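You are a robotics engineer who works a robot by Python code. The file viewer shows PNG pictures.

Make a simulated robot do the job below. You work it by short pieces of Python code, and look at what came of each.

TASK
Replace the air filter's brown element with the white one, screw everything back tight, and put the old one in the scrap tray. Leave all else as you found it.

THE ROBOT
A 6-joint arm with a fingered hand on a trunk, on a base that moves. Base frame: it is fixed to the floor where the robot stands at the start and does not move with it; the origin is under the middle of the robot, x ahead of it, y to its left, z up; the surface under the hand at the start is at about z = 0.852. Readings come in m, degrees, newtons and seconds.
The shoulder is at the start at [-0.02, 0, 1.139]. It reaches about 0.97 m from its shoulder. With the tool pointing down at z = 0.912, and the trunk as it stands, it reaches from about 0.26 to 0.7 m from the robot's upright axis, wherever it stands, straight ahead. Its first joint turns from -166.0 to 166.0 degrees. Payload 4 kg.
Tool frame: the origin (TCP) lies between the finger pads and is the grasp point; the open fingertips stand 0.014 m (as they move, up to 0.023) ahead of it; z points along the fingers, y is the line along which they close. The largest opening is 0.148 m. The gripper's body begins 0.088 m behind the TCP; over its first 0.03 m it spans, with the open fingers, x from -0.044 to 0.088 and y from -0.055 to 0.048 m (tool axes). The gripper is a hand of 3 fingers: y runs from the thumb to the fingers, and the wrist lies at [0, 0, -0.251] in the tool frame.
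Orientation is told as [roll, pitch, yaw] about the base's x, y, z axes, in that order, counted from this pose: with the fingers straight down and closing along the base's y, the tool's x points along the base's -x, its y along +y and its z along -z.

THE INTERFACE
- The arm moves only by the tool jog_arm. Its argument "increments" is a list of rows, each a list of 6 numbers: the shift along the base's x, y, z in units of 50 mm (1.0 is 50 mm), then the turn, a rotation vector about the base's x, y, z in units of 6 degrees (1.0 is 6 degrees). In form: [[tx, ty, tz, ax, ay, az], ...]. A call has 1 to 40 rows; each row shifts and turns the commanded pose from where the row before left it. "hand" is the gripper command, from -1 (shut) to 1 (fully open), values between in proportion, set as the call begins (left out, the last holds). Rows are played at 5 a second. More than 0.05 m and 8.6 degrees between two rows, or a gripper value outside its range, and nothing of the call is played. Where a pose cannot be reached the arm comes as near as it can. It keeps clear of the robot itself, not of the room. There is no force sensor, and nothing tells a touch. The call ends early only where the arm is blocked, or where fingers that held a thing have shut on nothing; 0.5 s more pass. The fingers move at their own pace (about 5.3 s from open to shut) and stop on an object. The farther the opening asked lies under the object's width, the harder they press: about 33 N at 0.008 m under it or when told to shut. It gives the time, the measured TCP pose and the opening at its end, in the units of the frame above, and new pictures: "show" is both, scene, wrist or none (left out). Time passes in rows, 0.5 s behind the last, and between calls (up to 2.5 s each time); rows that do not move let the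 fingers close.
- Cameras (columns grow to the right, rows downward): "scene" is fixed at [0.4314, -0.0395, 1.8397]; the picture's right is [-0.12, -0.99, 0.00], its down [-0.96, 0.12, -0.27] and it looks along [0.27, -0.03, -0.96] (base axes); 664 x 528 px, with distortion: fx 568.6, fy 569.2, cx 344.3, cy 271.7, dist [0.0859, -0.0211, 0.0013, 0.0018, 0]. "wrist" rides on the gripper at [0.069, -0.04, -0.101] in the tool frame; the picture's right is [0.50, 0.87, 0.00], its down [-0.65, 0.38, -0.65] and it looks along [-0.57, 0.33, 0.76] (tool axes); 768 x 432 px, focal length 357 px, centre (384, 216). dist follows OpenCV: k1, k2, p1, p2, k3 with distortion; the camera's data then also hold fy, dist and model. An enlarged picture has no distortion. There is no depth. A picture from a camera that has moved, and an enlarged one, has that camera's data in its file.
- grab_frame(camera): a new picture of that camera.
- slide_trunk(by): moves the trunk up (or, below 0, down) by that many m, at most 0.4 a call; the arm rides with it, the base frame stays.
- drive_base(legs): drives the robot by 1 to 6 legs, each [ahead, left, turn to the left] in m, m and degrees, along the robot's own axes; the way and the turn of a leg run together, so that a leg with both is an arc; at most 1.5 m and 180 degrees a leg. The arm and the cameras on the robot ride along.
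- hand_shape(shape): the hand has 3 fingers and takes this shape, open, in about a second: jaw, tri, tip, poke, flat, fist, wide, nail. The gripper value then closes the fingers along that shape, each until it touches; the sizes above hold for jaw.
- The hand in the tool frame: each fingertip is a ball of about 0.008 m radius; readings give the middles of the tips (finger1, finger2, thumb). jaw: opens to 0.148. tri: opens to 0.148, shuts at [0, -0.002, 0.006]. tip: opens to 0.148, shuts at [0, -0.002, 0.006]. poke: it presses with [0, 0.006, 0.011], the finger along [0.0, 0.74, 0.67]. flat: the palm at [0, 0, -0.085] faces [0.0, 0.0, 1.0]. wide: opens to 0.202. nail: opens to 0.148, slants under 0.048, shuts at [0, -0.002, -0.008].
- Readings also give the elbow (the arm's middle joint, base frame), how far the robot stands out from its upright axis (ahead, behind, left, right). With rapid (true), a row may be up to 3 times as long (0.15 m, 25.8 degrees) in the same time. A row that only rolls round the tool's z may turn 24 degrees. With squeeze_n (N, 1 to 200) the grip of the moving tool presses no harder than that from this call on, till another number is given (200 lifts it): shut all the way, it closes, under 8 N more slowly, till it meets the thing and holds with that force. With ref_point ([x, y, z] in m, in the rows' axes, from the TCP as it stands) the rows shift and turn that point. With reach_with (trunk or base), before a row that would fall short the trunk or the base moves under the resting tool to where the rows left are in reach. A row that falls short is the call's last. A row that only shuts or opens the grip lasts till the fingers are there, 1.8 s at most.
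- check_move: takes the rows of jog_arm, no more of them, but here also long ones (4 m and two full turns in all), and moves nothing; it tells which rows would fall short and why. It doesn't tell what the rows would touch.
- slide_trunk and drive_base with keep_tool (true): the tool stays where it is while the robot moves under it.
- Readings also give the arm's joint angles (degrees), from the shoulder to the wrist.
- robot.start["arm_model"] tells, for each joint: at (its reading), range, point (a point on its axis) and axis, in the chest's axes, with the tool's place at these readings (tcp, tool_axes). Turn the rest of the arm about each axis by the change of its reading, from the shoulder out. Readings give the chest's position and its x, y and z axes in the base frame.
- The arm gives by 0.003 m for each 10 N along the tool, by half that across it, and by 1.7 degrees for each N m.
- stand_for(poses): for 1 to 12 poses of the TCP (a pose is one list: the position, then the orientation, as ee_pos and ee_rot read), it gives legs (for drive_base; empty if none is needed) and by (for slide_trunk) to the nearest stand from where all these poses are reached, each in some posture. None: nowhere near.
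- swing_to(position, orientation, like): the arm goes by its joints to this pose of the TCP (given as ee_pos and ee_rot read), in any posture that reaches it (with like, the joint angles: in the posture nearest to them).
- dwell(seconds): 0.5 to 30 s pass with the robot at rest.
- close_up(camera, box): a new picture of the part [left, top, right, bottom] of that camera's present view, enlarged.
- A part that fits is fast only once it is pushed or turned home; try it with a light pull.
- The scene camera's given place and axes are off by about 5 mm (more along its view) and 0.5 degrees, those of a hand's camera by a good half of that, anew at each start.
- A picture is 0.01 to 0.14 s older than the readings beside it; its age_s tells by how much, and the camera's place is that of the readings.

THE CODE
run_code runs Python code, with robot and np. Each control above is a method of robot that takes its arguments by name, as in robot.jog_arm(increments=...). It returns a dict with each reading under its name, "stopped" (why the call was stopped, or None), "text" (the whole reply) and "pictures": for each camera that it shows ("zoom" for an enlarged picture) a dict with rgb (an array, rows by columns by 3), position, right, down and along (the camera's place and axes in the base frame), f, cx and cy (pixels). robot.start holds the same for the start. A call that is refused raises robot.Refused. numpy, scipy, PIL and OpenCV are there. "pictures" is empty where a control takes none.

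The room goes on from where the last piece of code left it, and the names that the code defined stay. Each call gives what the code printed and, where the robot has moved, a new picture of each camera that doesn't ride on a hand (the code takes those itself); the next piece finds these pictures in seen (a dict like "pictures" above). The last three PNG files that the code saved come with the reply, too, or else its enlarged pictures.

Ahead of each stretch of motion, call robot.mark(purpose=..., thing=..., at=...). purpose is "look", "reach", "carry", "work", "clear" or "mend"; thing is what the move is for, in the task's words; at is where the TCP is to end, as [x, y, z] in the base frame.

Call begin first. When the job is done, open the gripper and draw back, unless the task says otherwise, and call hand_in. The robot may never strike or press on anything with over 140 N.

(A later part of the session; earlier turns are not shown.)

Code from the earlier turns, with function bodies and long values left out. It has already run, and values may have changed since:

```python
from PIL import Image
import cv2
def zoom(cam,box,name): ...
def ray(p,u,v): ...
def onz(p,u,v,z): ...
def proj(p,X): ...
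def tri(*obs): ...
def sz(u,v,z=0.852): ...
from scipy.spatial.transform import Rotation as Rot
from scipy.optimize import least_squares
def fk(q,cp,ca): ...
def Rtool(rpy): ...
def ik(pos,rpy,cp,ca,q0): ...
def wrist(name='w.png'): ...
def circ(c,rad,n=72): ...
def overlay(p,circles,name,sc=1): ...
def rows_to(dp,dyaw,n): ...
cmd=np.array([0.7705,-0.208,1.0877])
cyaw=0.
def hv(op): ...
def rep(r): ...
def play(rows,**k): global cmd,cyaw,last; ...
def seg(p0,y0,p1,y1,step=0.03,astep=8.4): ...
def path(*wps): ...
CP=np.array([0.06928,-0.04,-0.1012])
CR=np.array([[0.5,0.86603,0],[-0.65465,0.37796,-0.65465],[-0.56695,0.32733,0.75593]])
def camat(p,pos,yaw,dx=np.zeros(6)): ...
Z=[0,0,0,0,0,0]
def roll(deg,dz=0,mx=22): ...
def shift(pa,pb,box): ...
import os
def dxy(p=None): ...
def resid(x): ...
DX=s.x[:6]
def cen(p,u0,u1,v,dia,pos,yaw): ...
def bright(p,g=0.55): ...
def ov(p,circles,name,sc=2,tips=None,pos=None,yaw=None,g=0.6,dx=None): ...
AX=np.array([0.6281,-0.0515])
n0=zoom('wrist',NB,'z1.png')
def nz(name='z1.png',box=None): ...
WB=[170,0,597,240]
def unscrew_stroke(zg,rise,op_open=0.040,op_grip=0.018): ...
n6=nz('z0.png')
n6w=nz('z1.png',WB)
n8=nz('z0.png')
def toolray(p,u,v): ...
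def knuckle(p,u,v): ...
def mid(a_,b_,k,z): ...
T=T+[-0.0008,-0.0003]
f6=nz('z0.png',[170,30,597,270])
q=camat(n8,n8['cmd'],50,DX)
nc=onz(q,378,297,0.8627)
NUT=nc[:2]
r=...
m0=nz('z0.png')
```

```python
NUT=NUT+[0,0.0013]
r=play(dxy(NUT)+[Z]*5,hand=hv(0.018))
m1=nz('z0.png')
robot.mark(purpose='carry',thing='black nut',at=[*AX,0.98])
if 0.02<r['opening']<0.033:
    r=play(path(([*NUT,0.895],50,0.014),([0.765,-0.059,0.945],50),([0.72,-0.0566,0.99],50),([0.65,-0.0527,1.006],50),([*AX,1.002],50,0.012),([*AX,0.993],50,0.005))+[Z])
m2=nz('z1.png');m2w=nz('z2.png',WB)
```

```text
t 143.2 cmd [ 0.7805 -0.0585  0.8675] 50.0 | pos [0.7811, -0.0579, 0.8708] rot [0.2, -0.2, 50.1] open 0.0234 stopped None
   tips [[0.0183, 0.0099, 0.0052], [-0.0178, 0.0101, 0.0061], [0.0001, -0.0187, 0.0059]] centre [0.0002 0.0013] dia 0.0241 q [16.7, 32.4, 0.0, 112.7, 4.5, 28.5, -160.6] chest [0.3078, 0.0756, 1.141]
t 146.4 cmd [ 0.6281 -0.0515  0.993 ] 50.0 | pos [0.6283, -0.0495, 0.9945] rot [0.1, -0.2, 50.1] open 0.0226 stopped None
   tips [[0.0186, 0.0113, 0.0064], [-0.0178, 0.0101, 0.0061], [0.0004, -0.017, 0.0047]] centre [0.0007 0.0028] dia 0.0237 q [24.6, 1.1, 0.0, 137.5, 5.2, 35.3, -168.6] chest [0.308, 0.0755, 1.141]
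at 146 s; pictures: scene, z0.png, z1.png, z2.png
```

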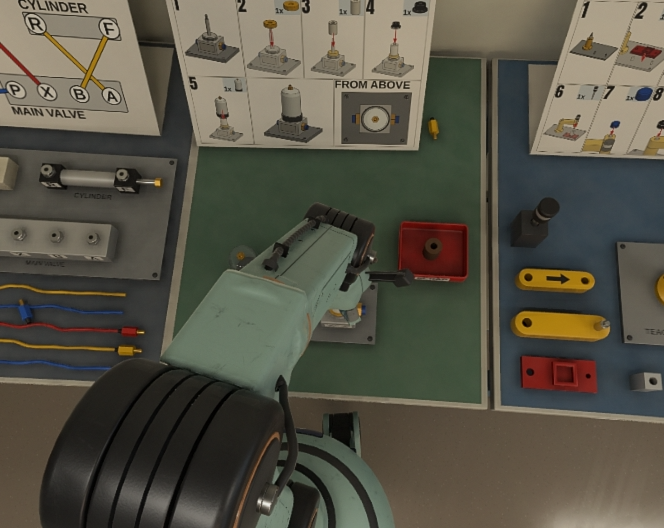

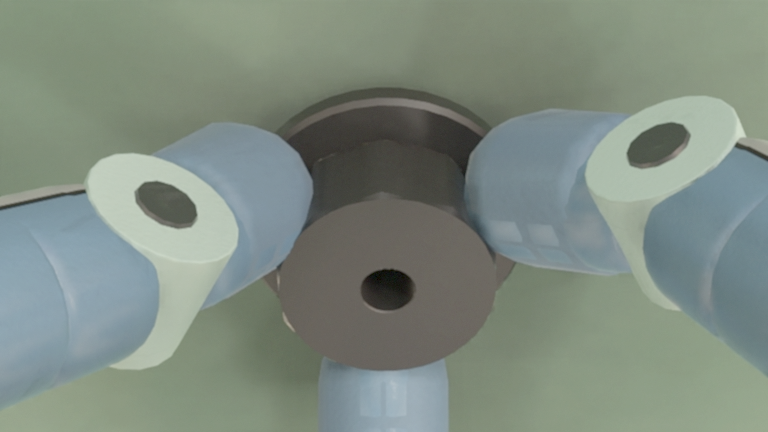

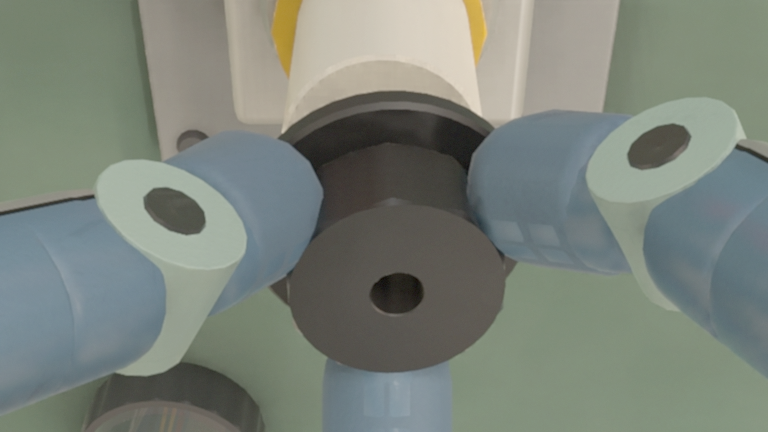

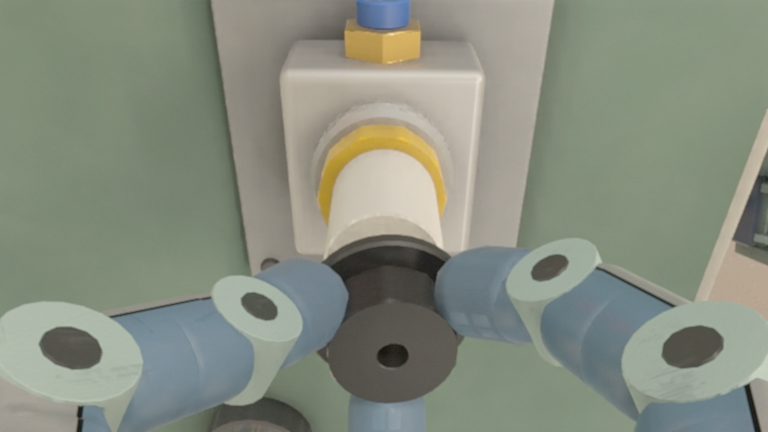

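```python
from scipy.ndimage import map_coordinates, gaussian_filter
def edgefit(p,pos,yaw,model,x0,free,name,search=(8,4,2.5),g=0.6):
    # model: list of (dz,radius,[(a0,a1),...]) ; angles in degrees from the side facing the camera
    q=camat(p,pos,yaw,DX);im=(p['rgb']/255.)**g
    ims=[gaussian_filter(im[...,c],0.8) for c in range(3)]
    cd=q['position'][:2]-np.array(pos)[:2];a0=np.arctan2(cd[1],cd[0])
    def pts(x,da=0):
        Rm=Rot.from_rotvec([x[3],x[4],0]).as_matrix();out=[]
        for dz,rad,rs in model:
            for lo,hi in rs:
                t=np.radians(np.arange(lo,hi+.1,4))+a0+da
                out.append(np.c_[rad*np.cos(t),rad*np.sin(t),np.full(len(t),dz)]@Rm.T+x[:3])
        return proj(q,np.vstack(out))
    x=np.array(x0,float)
    for sr in search:
        P0=pts(x);Tn=pts(x,0.01)-P0;Tn/=np.linalg.norm(Tn,axis=1)[:,None];N=np.c_[-Tn[:,1],Tn[:,0]]
        ss=np.arange(-sr,sr+.01,.25);XY=P0[:,None]+ss[None,:,None]*N[:,None]-0.5
        G=sum(np.gradient(map_coordinates(c,[XY[...,1],XY[...,0]],order=1),axis=1)**2 for c in ims)
        E=P0+ss[gaussian_filter(G,(0,2)).argmax(1)][:,None]*N
        def f(y):
            xx=x.copy();xx[free]=y;return ((pts(xx)-E)*N).sum(1)
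        s=least_squares(f,x[free],loss='soft_l1',f_scale=0.5,x_scale=0.001);x[free]=s.x
    if name:
        o=np.ascontiguousarray(cv2.resize((im*255).astype(np.uint8),None,fx=2,fy=2,interpolation=cv2.INTER_CUBIC))
        for w in pts(x)*2: cv2.circle(o,(int(w[0]),int(w[1])),1,(0,255,255),-1)
        Image.fromarray(o).save(name)
    print('centre',x[:3],'tilt deg',np.degrees(x[3:]).round(2),'med',np.median(abs(s.fun)).round(2))
    return x
def nutmodel(h=0.0155,rf=0.019): return [(h,0.0135,[(-40,40),(90,270)]),(h,0.0033,[(0,356)]),(0,rf,[(-38,38)])]
for h in (0.015,0.016,0.017,0.018):
    print(h);edgefit(m0,[0.7805,-0.0598,0.8675],50,[(h,0.0135,[(-40,40),(90,270)]),(h,0.0033,[(0,356)]),(0,0.019,[(-70,70)])],[0.7805,-0.0588,0.864-h,0,0],[0,1,2,3,4],'o.png')
```

```text
0.015
centre [ 0.7806 -0.0582  0.8482] tilt deg [ 1.2 -0.1] med 0.46
0.016
centre [ 0.7803 -0.06    0.8489] tilt deg [-0.59  0.25] med 0.26
0.017
centre [ 0.7805 -0.0589  0.8469] tilt deg [0.44 0.03] med 0.3
0.018
centre [ 0.7807 -0.0579  0.845 ] tilt deg [ 1.38 -0.17] med 0.5
at 146 s; pictures: o.png
```

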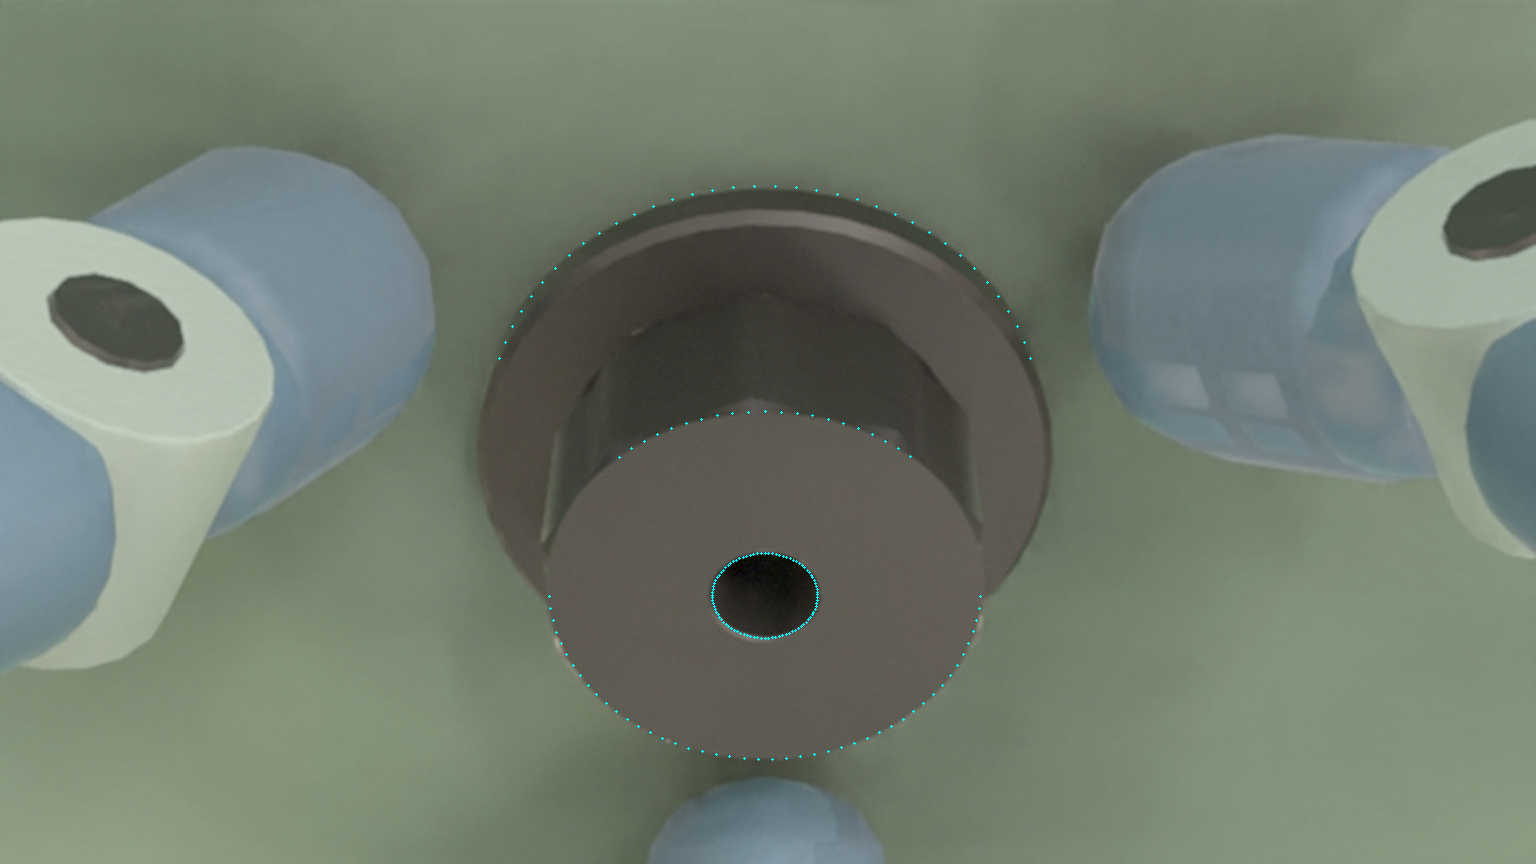

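```python
NM=nutmodel(0.0165)
print('n0');edgefit(n0,[*AX,0.976],-286,NM,[*AX,0.956,0,0],[0,1,2,3,4],None)
print('n6');xa=edgefit(n6,[*AX,0.999],50,NM,[*AX,0.978,0,0],[0,1,2,3,4],None)
print('m1');edgefit(m1,[*AX,0.993],50,NM,[AX[0]-.0005,AX[1],0.972,0,0],[0,1,2,3,4],None)
print('m2');xb=edgefit(m2,cmd,50,NM,[AX[0]-.001,AX[1],0.9725,0,-0.04],[0,1,2,3,4],'o.png')
EM=[(0.04,0.015,[(-44,44)]),(0,0.015,[(-70,70)])]
print('element n6w');edgefit(n6w,[*AX,0.999],50,EM,[*AX,0.916,0,0],[0,1],None,search=(3,2))
print('element m2w');edgefit(m2w,cmd,50,EM,[*AX,0.916,0,0],[0,1],'o2.png',search=(3,2))
for nm,p,c in (('n6w',n6w,[*AX,0.999]),('m2w',m2w,cmd)):
    q=camat(p,c,50,DX)
    s1=shift(n6w,p,(340,5,425,62));s2=shift(n6w,p,(258,248,286,266))
    print(nm,onz(q,382+s1[0],40+s1[1],0.885),onz(q,272+s2[0],258+s2[1],0.8585))
```

```text
n0
centre [ 0.6278 -0.0514  0.9552] tilt deg [-0.05 -0.48] med 0.25
n6
centre [ 0.628  -0.0515  0.9782] tilt deg [ 0.3 -0.1] med 0.25
m1
centre [ 0.6276 -0.0516  0.9723] tilt deg [-0.63 -0.78] med 0.29
m2
centre [ 0.6273 -0.0512  0.9723] tilt deg [-2.37 -3.46] med 0.28
element n6w
centre [ 0.6286 -0.0515  0.916 ] tilt deg [0. 0.] med 0.3
element m2w
centre [ 0.6278 -0.0516  0.916 ] tilt deg [0. 0.] med 0.78
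n6w [ 0.6224 -0.0856  0.885 ] [ 0.6838 -0.0065  0.8585]
m2w [ 0.6223 -0.0858  0.885 ] [ 0.6839 -0.007   0.8585]
at 146 s; pictures: o.png, o2.png
```

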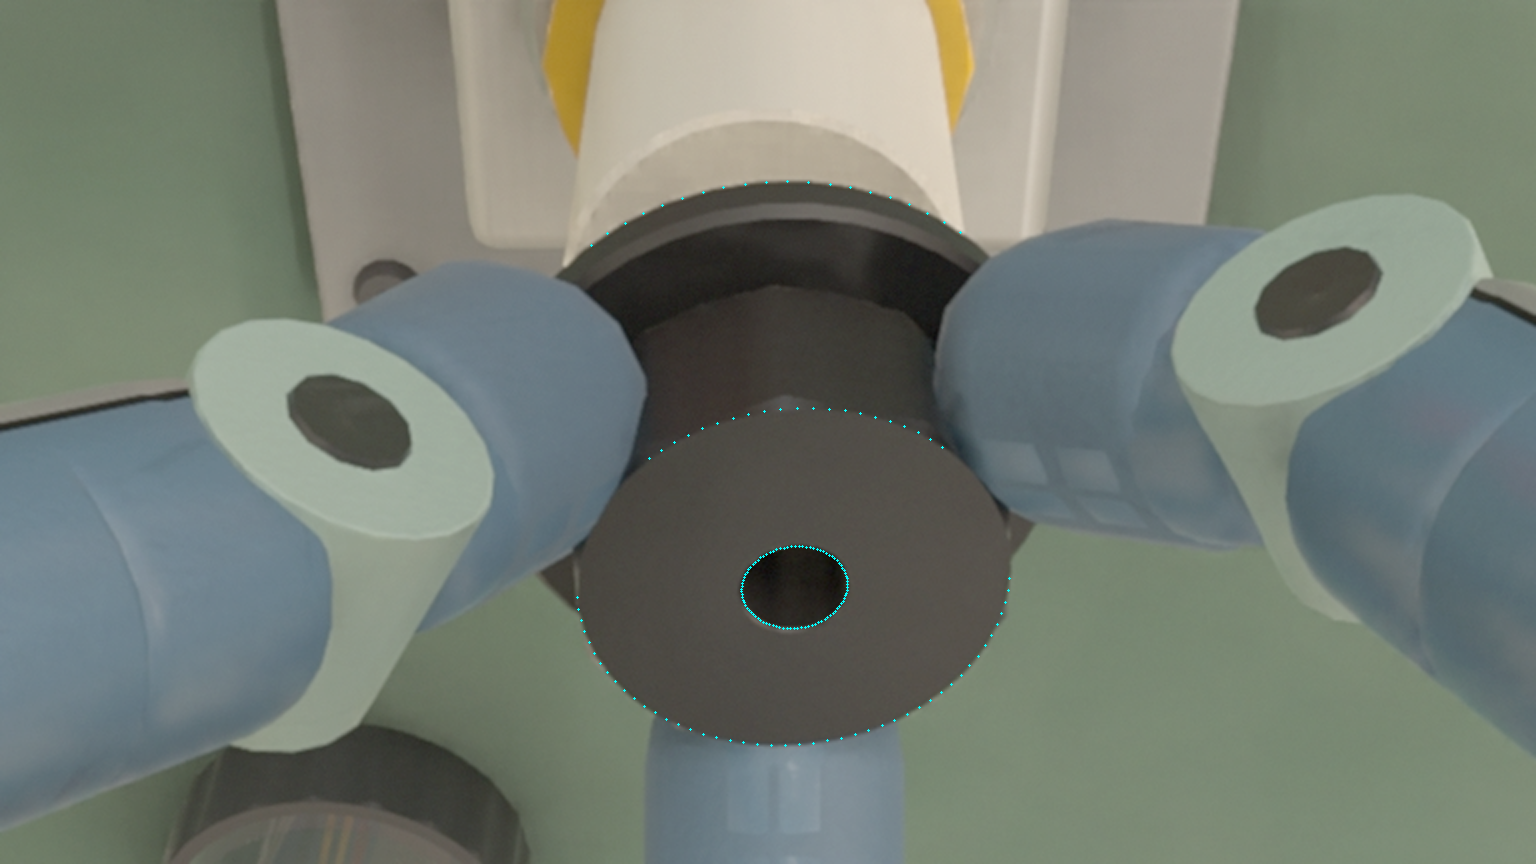

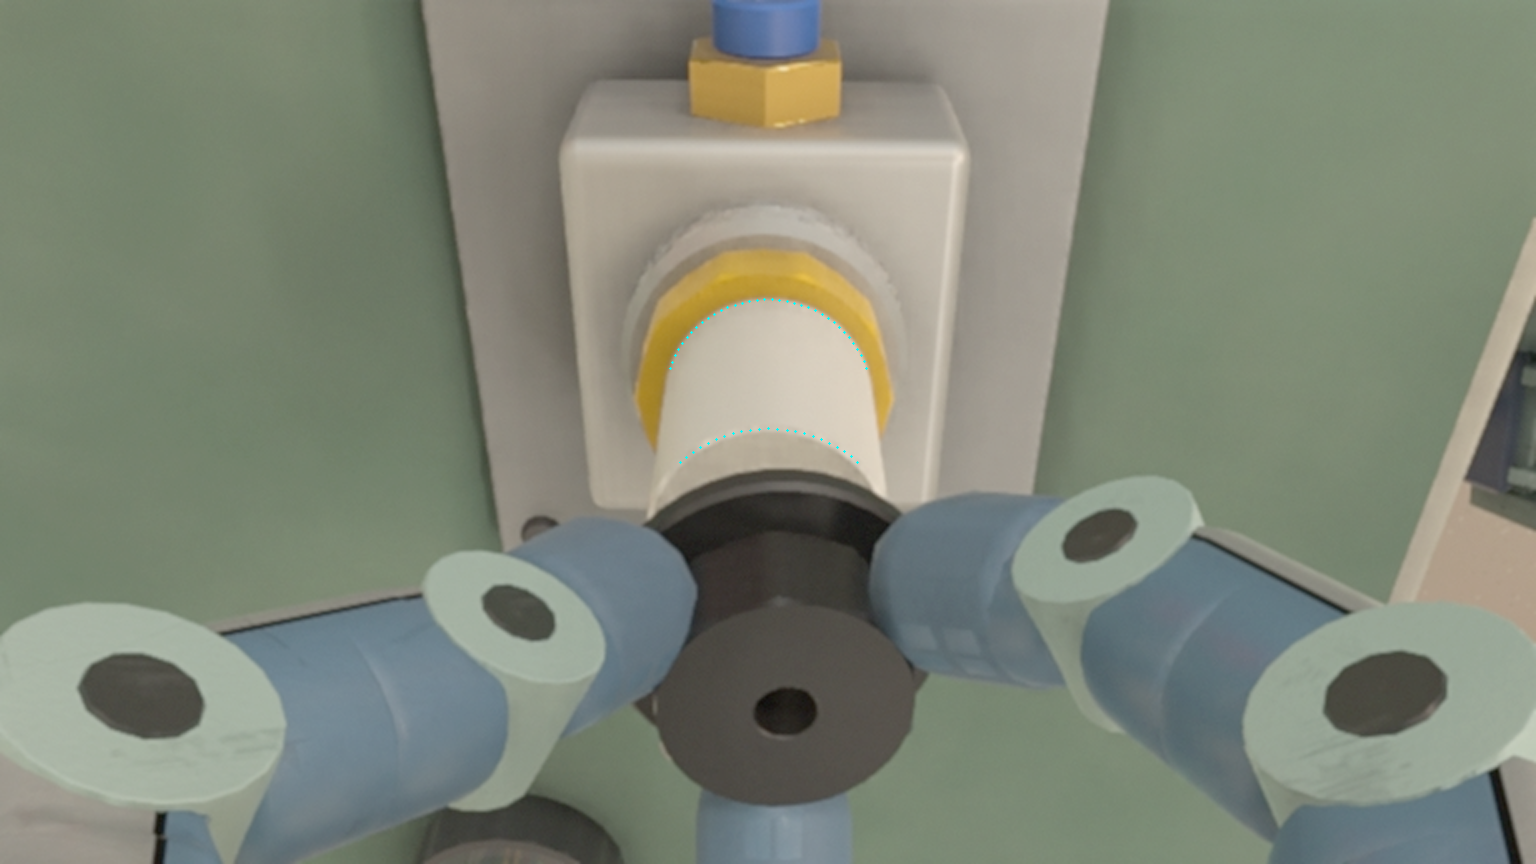

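```python
TILT=np.array([2.3,3.3])
ref=xb[:3]-cmd
d=np.array([0.6281,-0.0517,0.9695])-xb[:3]
rows=[[*(d/2/.05),TILT[0]/12,TILT[1]/12,0]]*2+[Z]
r=play(rows,ref_point=[float(v) for v in ref])
RT=Rot.from_rotvec(np.radians([*TILT,0])).as_matrix()
cmd=cmd+ref-RT@ref;print(cmd)
_camat=camat
def camat(p,pos,yaw,dx=np.zeros(6)):
    Rt=p.get('RT',np.eye(3))@Rtool([0,0,yaw]);C=(Rot.from_rotvec(dx[3:]).as_matrix()@CR)
    q=dict(p);q['position']=np.array(pos)+Rt@(CP+dx[:3]);q['right'],q['down'],q['along']=(Rt@C.T).T
    return q
m3=nz('z1.png');m3w=nz('z2.png',WB);m3['RT']=RT;m3w['RT']=RT
xc=edgefit(m3,cmd,50,NM,[0.6281,-0.0517,0.9695,0,0],[0,1,2,3,4],None)
edgefit(m3w,cmd,50,[(0.04,0.015,[(-36,36)]),(0,0.015,[(-70,70)])],[0.6278,-0.0516,0.916,0,0],[0,1],'o2.png',search=(5,3,2))
```

```text
t 147.1 cmd [ 0.6289 -0.052   0.9902] 50.0 | pos [0.6311, -0.0522, 0.9911] rot [4.1, 0.2, 50.0] open 0.0226 stopped None
   tips [[0.0186, 0.0113, 0.0064], [-0.0161, 0.0113, 0.006], [0.0004, -0.017, 0.0047]] centre [0.0012 0.0025] dia 0.0229 q [25.2, 4.1, 0.0, 134.2, 5.8, 39.8, -169.7] chest [0.3083, 0.0753, 1.141]
[ 0.6301 -0.0528  0.9901]
centre [ 0.6281 -0.0517  0.9695] tilt deg [-0.09 -0.38] med 0.28
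centre [ 0.6277 -0.0508  0.916 ] tilt deg [0. 0.] med 0.53
at 147 s; pictures: scene, z1.png, z2.png, o2.png
```

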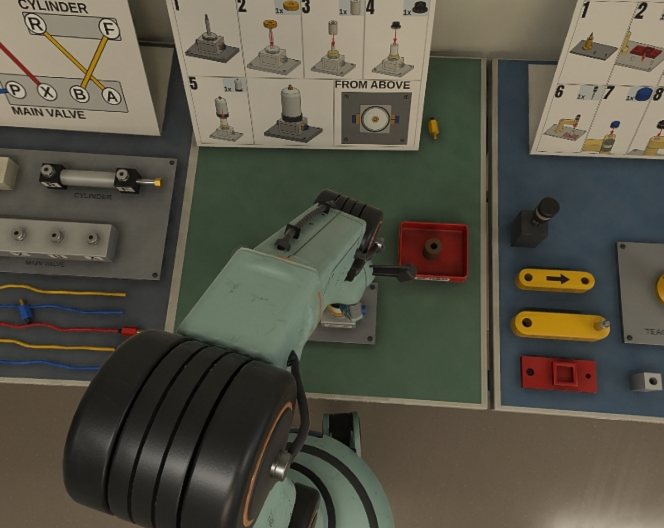

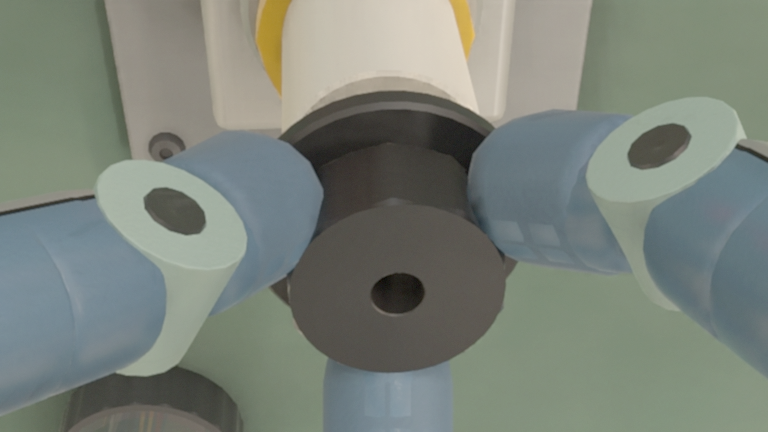

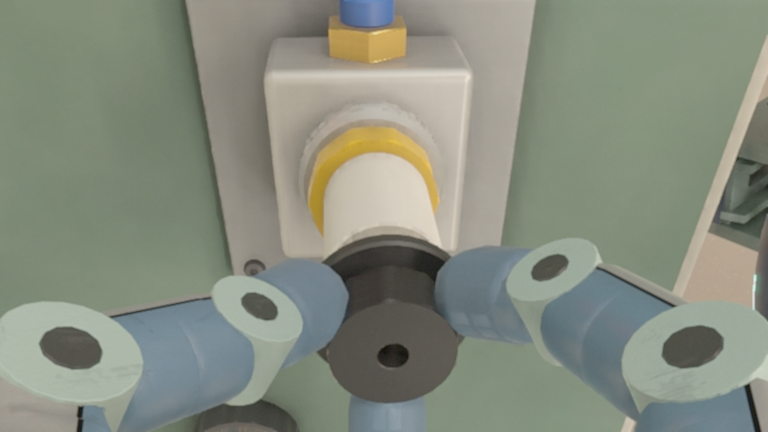

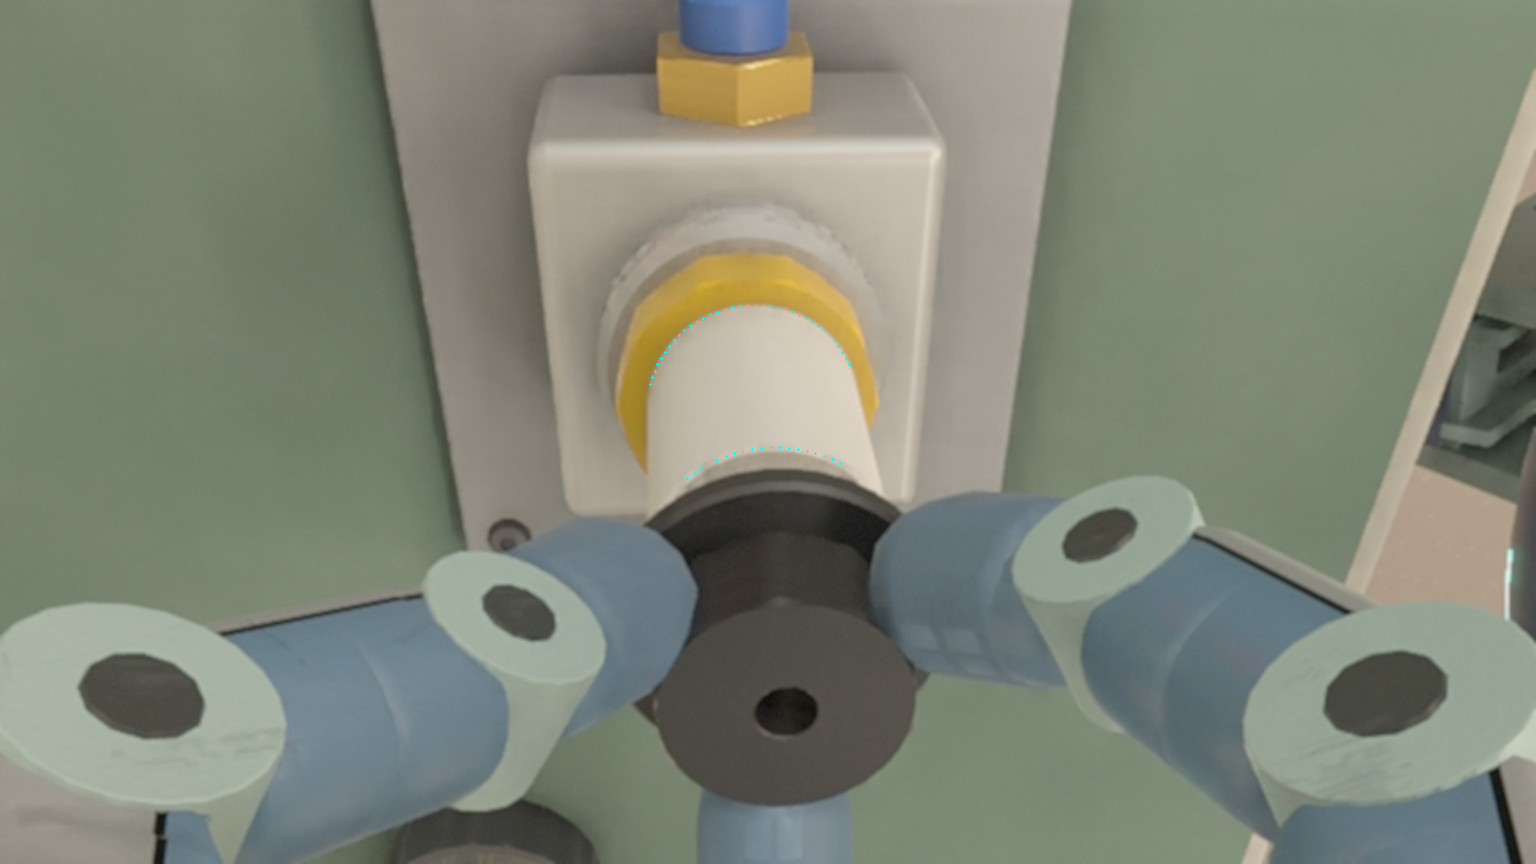

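```python
r=play([[0,0.01,-0.03,0,0,0]]+[[0,0,-0.035,0,0,0]]*6+[Z,Z])
m4=nz('z1.png');m4w=nz('z2.png',WB);m4['RT']=RT;m4w['RT']=RT
print(shift(m3,m4,(350,200,450,330)),shift(m3w,m4w,(325,5,410,62)),shift(m3w,m4w,(205,402,300,425)))
xc=edgefit(m4,cmd,50,NM,[0.6281,-0.0512,0.9575,0,0],[0,1,2,3,4],None)
```

```text
t 149.0 cmd [ 0.6301 -0.0523  0.9781] 50.0 | pos [0.6312, -0.0505, 0.9814] rot [4.1, 0.3, 50.0] open 0.0223 stopped None
   tips [[0.0186, 0.0113, 0.0064], [-0.0161, 0.0113, 0.006], [0.0004, -0.017, 0.0047]] centre [0.0012 0.0025] dia 0.0229 q [24.9, 5.5, 0.0, 134.6, 6.0, 38.0, -169.7] chest [0.3073, 0.0746, 1.1425]
(0.91, 0.11, 0.991) (1.51, 4.76, 0.967) (-0.28, 0.09, 0.719)
centre [ 0.6279 -0.051   0.9574] tilt deg [ 0.05 -0.25] med 0.28
at 149 s; pictures: scene, z1.png, z2.png
```

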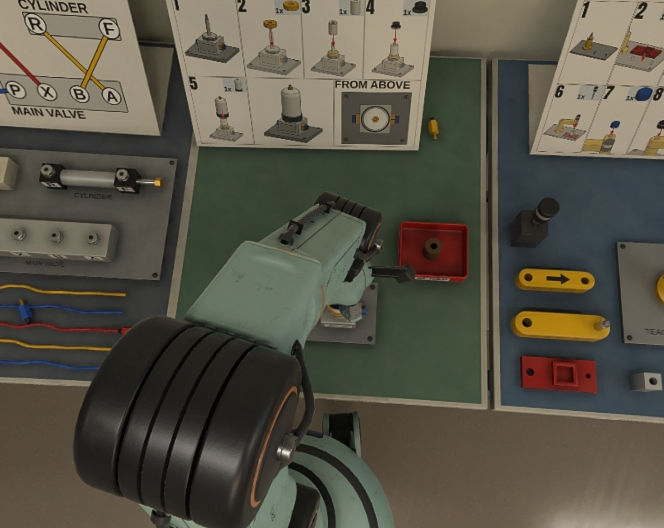

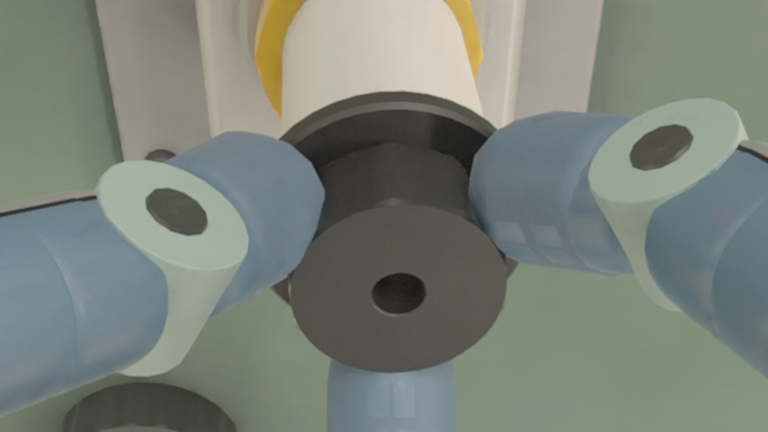

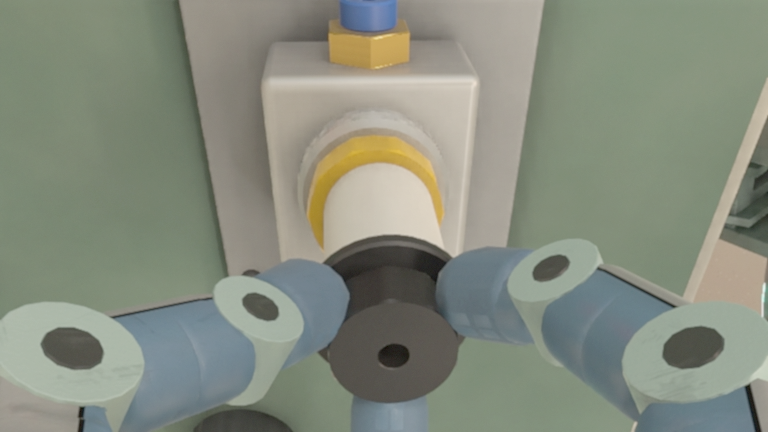

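```python
robot.mark(purpose='work',thing='black nut (screw on)',at=[*AX,0.976])
ref=xc[:3]-cmd;print(ref)
rows=[[0,0,-0.001/40/.05,0,0,-8.3/6]]*40
print(robot.check_move(increments=rows)['text'])
r=play(rows,ref_point=[float(v) for v in ref])
Rz=Rot.from_euler('z',-332,degrees=True).as_matrix()
cmd=cmd+ref-Rz@ref;RT=Rz@RT@Rz.T;print(cmd)
m5=nz('z1.png');m5w=nz('z2.png',WB);m5['RT']=RT;m5w['RT']=RT
xc=edgefit(m5,cmd,cyaw,NM,[0.628,-0.051,0.9565,0,0],[0,1,2,3,4],None)
```

```text
[-0.0022  0.0013 -0.0207]
every row is in reach
fingertips at the last pose, as now bent (base frame): [[0.616, -0.066, 0.974], [0.623, -0.032, 0.973], [0.647, -0.055, 0.973]]
t 157.4 cmd [ 0.6301 -0.0523  0.9771] -282.0 | pos [0.6305, -0.0503, 0.9794] rot [4.2, 0.2, 78.2] open 0.0223 stopped None
   tips [[0.0186, 0.0113, 0.0064], [-0.016, 0.0108, 0.0065], [0.0004, -0.017, 0.0047]] centre [0.0014 0.0023] dia 0.0227 q [23.1, 5.5, 0.0, 134.7, 2.6, 37.7, 166.8] chest [0.3074, 0.0744, 1.1424]
[ 0.6305 -0.0511  0.9771]
centre [ 0.6277 -0.0511  0.9565] tilt deg [ 0.25 -0.19] med 0.25
at 157 s; pictures: scene, z1.png, z2.png
```

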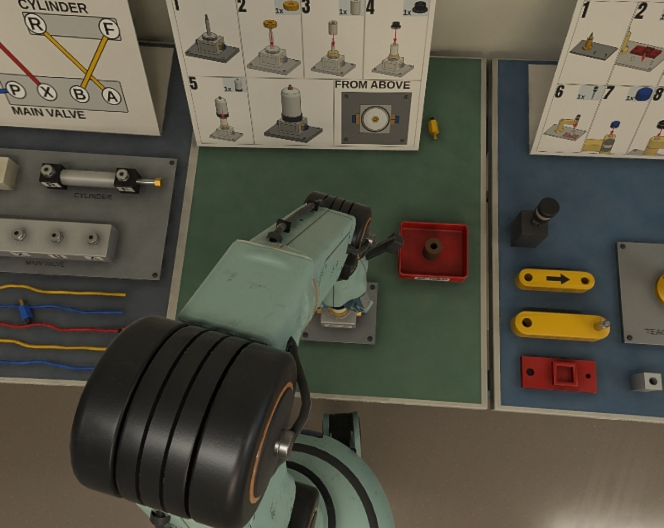

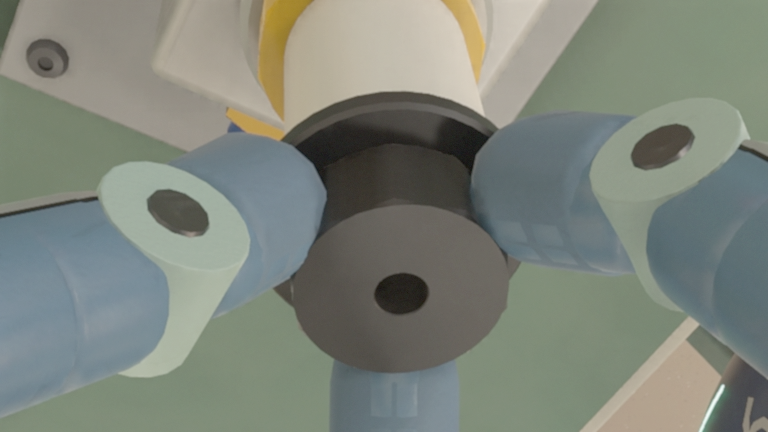

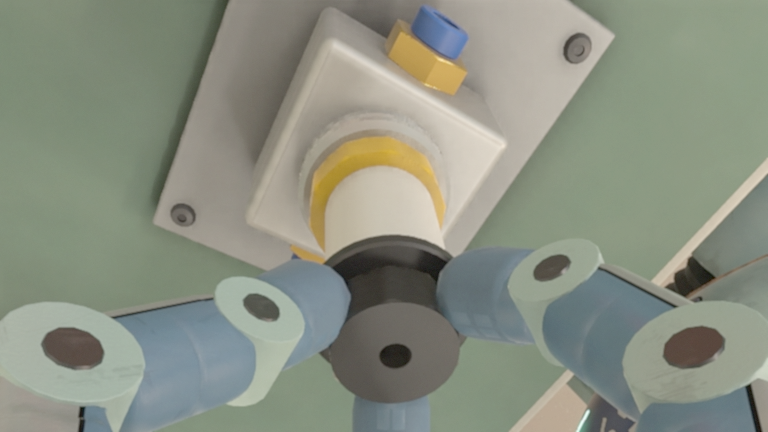

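```python
r=play([Z],hand=hv(0.042))
tv=-np.degrees(Rot.from_matrix(RT).as_rotvec());print(tv)
d=np.array([*AX,0.979])-cmd
r=play([[*(d/.05),tv[0]/6,tv[1]/6,0]]+roll(50-cyaw))
def nutheight(name='z0.png'):
    p=nz(name);pw=zoom('wrist',WB,'zz.png');os.remove('zz.png')
    x=edgefit(p,cmd,cyaw,[(0.0165,0.0135,[(-40,40),(90,270)]),(0.0165,0.0033,[(0,356)]),(0,0.019,[(-38,38)])],[*AX,cmd[2]-0.0207,0,0],[0,1,2],None,search=(10,6,4,2.5))
    e=edgefit(pw,cmd,cyaw,[(0,0.015,[(-70,70)])],[*x[:2],0.916,0,0],[0,1],None,search=(5,3,2))
    return p,pw
t2=nutheight()
r=play([Z],hand=hv(0.018))
t2b=nz('z1.png')
r=play(roll(-336,-0.0012))
t2c=nz('z2.png')
```

```text
t 158.4 cmd [ 0.6305 -0.0511  0.9771] -282.0 | pos [0.6307, -0.0489, 0.9796] rot [4.1, 0.1, 78.0] open 0.0433 stopped None
   tips [[0.0258, 0.0153, 0.0054], [-0.0244, 0.0146, 0.0067], [0.0, -0.0303, 0.006]] centre [ 0.0009 -0.0007] dia 0.0432 q [23.2, 5.7, 0.0, 134.9, 2.8, 37.2, 166.6] chest [0.3077, 0.0745, 1.1424]
[-0.4815 -3.9935  0.    ]
t 162.5 cmd [ 0.6281 -0.0515  0.979 ] 50.0 | pos [0.6283, -0.0505, 0.9797] rot [0.2, -0.2, 50.2] open 0.043 stopped None
   tips [[0.0258, 0.0153, 0.0054], [-0.0244, 0.0146, 0.0067], [-0.0004, -0.0289, 0.0058]] centre [0.0009 0.0002] dia 0.0422 q [24.5, 3.1, 0.0, 138.2, 5.6, 32.7, -169.3] chest [0.3076, 0.0745, 1.1424]
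centre [ 0.6287 -0.0507  0.958 ] tilt deg [0. 0.] med 0.25
centre [ 0.6278 -0.0515  0.916 ] tilt deg [0. 0.] med 0.01
t 163.6 cmd [ 0.6281 -0.0515  0.979 ] 50.0 | pos [0.6283, -0.0503, 0.9795] rot [0.4, -0.4, 50.2] open 0.0263 stopped None
   tips [[0.0169, 0.0099, 0.0052], [-0.0182, 0.0103, 0.0053], [0.0001, -0.0189, 0.0045]] centre [-0.0008  0.0009] dia 0.0236 q [24.6, 3.3, 0.0, 138.0, 5.9, 33.1, -169.5] chest [0.3077, 0.0745, 1.1424]
t 167.5 cmd [ 0.6281 -0.0515  0.9778] -286.0 | pos [0.6287, -0.0505, 0.9785] rot [0.8, -0.3, 74.1] open 0.0266 stopped None
   tips [[0.0184, 0.0087, 0.0053], [-0.0166, 0.0103, 0.0059], [0.0004, -0.0188, 0.0042]] centre [0.0005 0.0008] dia 0.0231 q [24.3, 3.7, 0.0, 137.6, 5.2, 33.4, 167.5] chest [0.3077, 0.0744, 1.1424]
at 167 s; pictures: scene, z0.png, z1.png, z2.png
```

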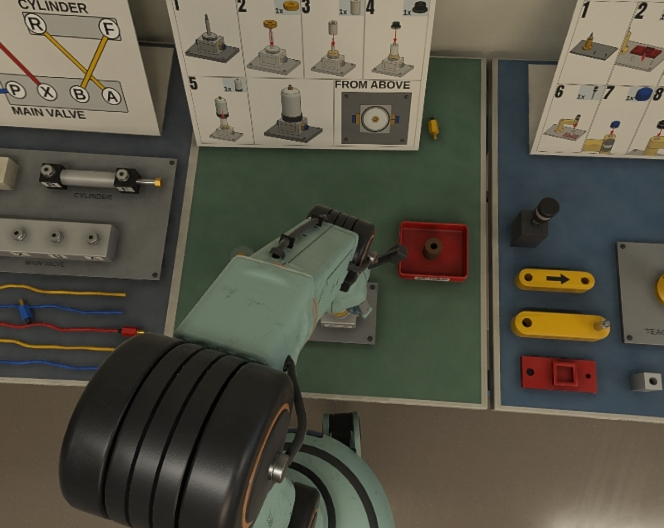

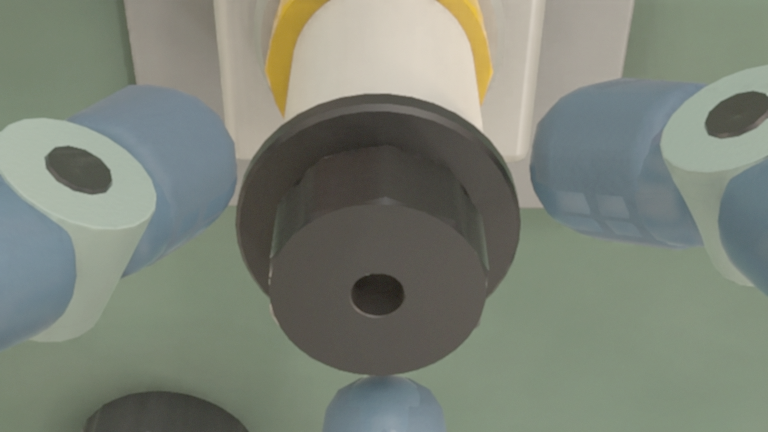

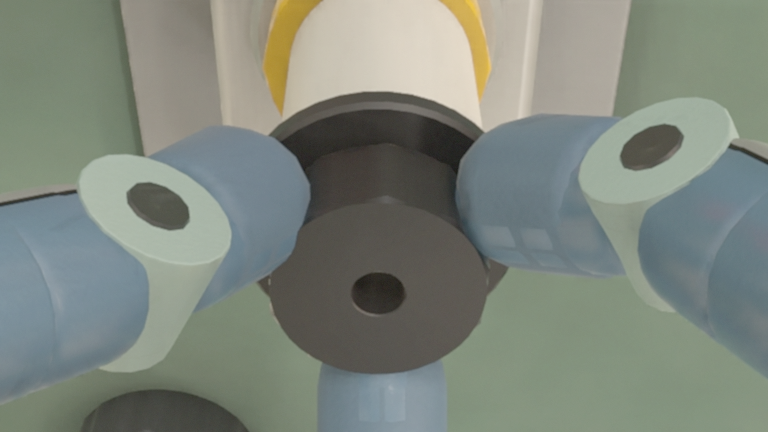

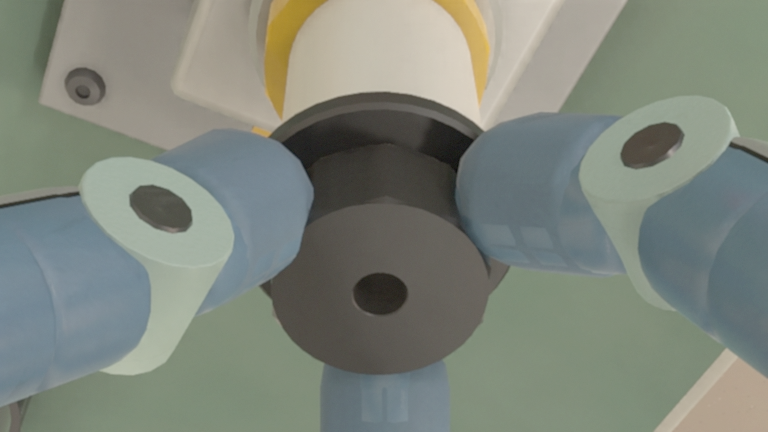

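```python
def rewind(zg,op=0.042):
    play([[0,0,(zg-cmd[2])/.05,0,0,0]]+[Z]*3,hand=hv(op))
    play(roll(50-cyaw))
rewind(0.978)
t3=nutheight()
r=play([Z],hand=hv(0.018))
t3b=nz('z1.png')
r=play(roll(-336,-0.001))
t3c=nz('z2.png')
```

```text
t 169.0 cmd [ 0.6281 -0.0515  0.978 ] -286.0 | pos [0.6288, -0.0505, 0.9785] rot [0.1, 0.0, 74.3] open 0.0409 stopped None
   tips [[0.0252, 0.0139, 0.0057], [-0.0254, 0.0141, 0.0054], [-0.0001, -0.0289, 0.0061]] centre [-0.0002  0.    ] dia 0.0418 q [24.3, 3.4, 0.0, 138.1, 5.2, 32.7, 167.3] chest [0.3077, 0.0745, 1.1424]
t 172.8 cmd [ 0.6281 -0.0515  0.978 ] 50.0 | pos [0.6285, -0.0501, 0.9786] rot [0.3, -0.2, 50.3] open 0.0409 stopped None
   tips [[0.0252, 0.0139, 0.0057], [-0.0254, 0.0141, 0.0054], [-0.0001, -0.0289, 0.0061]] centre [-0.0002  0.    ] dia 0.0418 q [24.4, 3.3, 0.0, 138.2, 5.5, 32.6, -169.2] chest [0.3077, 0.0745, 1.1424]
centre [ 0.6286 -0.0513  0.9573] tilt deg [0. 0.] med 0.26
centre [ 0.6279 -0.052   0.916 ] tilt deg [0. 0.] med 0.01
t 173.8 cmd [ 0.6281 -0.0515  0.978 ] 50.0 | pos [0.6287, -0.0505, 0.9786] rot [0.4, -0.1, 50.0] open 0.0269 stopped None
   tips [[0.0169, 0.0097, 0.0054], [-0.0179, 0.0102, 0.0057], [0.0003, -0.0188, 0.0055]] centre [-0.0006  0.0008] dia 0.0233 q [24.5, 3.4, 0.0, 137.9, 5.6, 33.0, -169.2] chest [0.3078, 0.0743, 1.1424]
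t 177.7 cmd [ 0.6281 -0.0515  0.977 ] -286.0 | pos [0.6295, -0.0507, 0.9789] rot [0.6, 0.0, 73.9] open 0.0268 stopped None
   tips [[0.0169, 0.0097, 0.0054], [-0.0179, 0.0102, 0.0057], [-0.0002, -0.018, 0.0047]] centre [-0.0006  0.0014] dia 0.0228 q [24.2, 3.7, 0.0, 137.8, 4.9, 33.0, 167.8] chest [0.3077, 0.0744, 1.1424]
at 178 s; pictures: scene, z0.png, z1.png, z2.png
```

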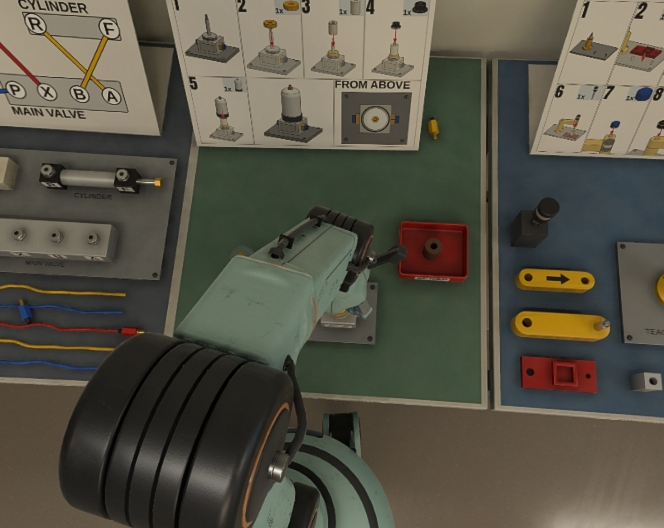

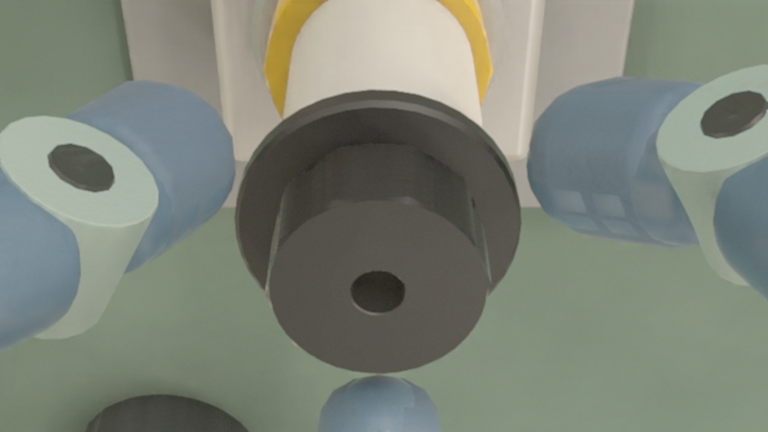

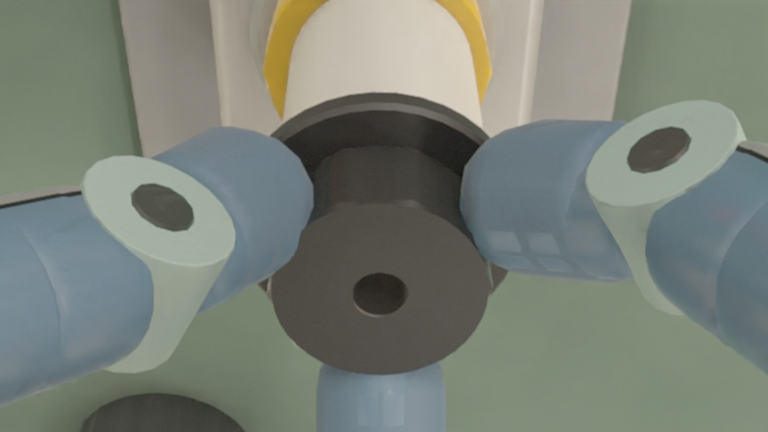

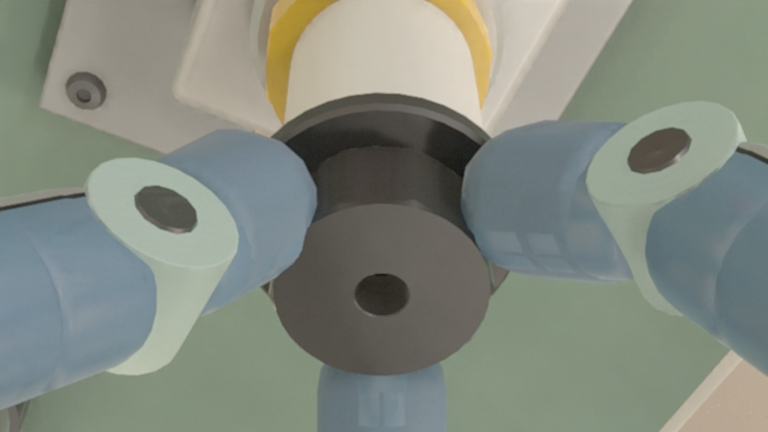

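```python
rewind(0.977)
t4=nutheight()
r=play([Z],hand=hv(0.018))
KB=[309,135,459,219]
t4b=nz('z1.png',KB)
r=play(roll(-336,-0.001))
t4c=nz('z2.png',KB)
```

```text
t 179.2 cmd [ 0.6281 -0.0515  0.977 ] -286.0 | pos [0.6288, -0.0498, 0.9772] rot [0.0, 0.0, 73.8] open 0.0418 stopped None
   tips [[0.0253, 0.0136, 0.0058], [-0.0247, 0.015, 0.0052], [-0.0003, -0.0292, 0.0057]] centre [-0.0001 -0.0003] dia 0.0419 q [24.3, 3.5, 0.0, 138.3, 5.3, 32.2, 167.5] chest [0.3077, 0.0745, 1.1424]
t 183.1 cmd [ 0.6281 -0.0515  0.977 ] 50.0 | pos [0.6291, -0.0495, 0.977] rot [0.1, -0.1, 50.3] open 0.0418 stopped None
   tips [[0.0253, 0.0136, 0.0058], [-0.0247, 0.015, 0.0052], [-0.0003, -0.0292, 0.0057]] centre [-0.0001 -0.0003] dia 0.0419 q [24.3, 3.5, 0.0, 138.3, 5.4, 32.1, -169.1] chest [0.3077, 0.0745, 1.1424]
centre [ 0.6281 -0.0512  0.9572] tilt deg [0. 0.] med 0.27
centre [ 0.6275 -0.0516  0.916 ] tilt deg [0. 0.] med 0.01
t 184.0 cmd [ 0.6281 -0.0515  0.977 ] 50.0 | pos [0.6291, -0.0496, 0.9775] rot [0.1, -0.1, 50.2] open 0.0263 stopped None
   tips [[0.0178, 0.0098, 0.0054], [-0.0184, 0.0103, 0.0055], [-0.0001, -0.0197, 0.006]] centre [-0.0004  0.0007] dia 0.0248 q [24.3, 3.5, 0.0, 138.2, 5.4, 32.3, -168.9] chest [0.3077, 0.0744, 1.1424]
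t 187.8 cmd [ 0.6281 -0.0515  0.976 ] -286.0 | pos [0.629, -0.0499, 0.9767] rot [0.3, -0.1, 73.9] open 0.0251 stopped None
   tips [[0.0174, 0.0104, 0.0058], [-0.0182, 0.01, 0.0063], [-0.0001, -0.018, 0.0056]] centre [-0.0003  0.0017] dia 0.0234 q [24.3, 3.7, 0.0, 138.0, 5.2, 32.5, 167.7] chest [0.3076, 0.0744, 1.1424]
at 188 s; pictures: scene, z0.png, z1.png, z2.png
```

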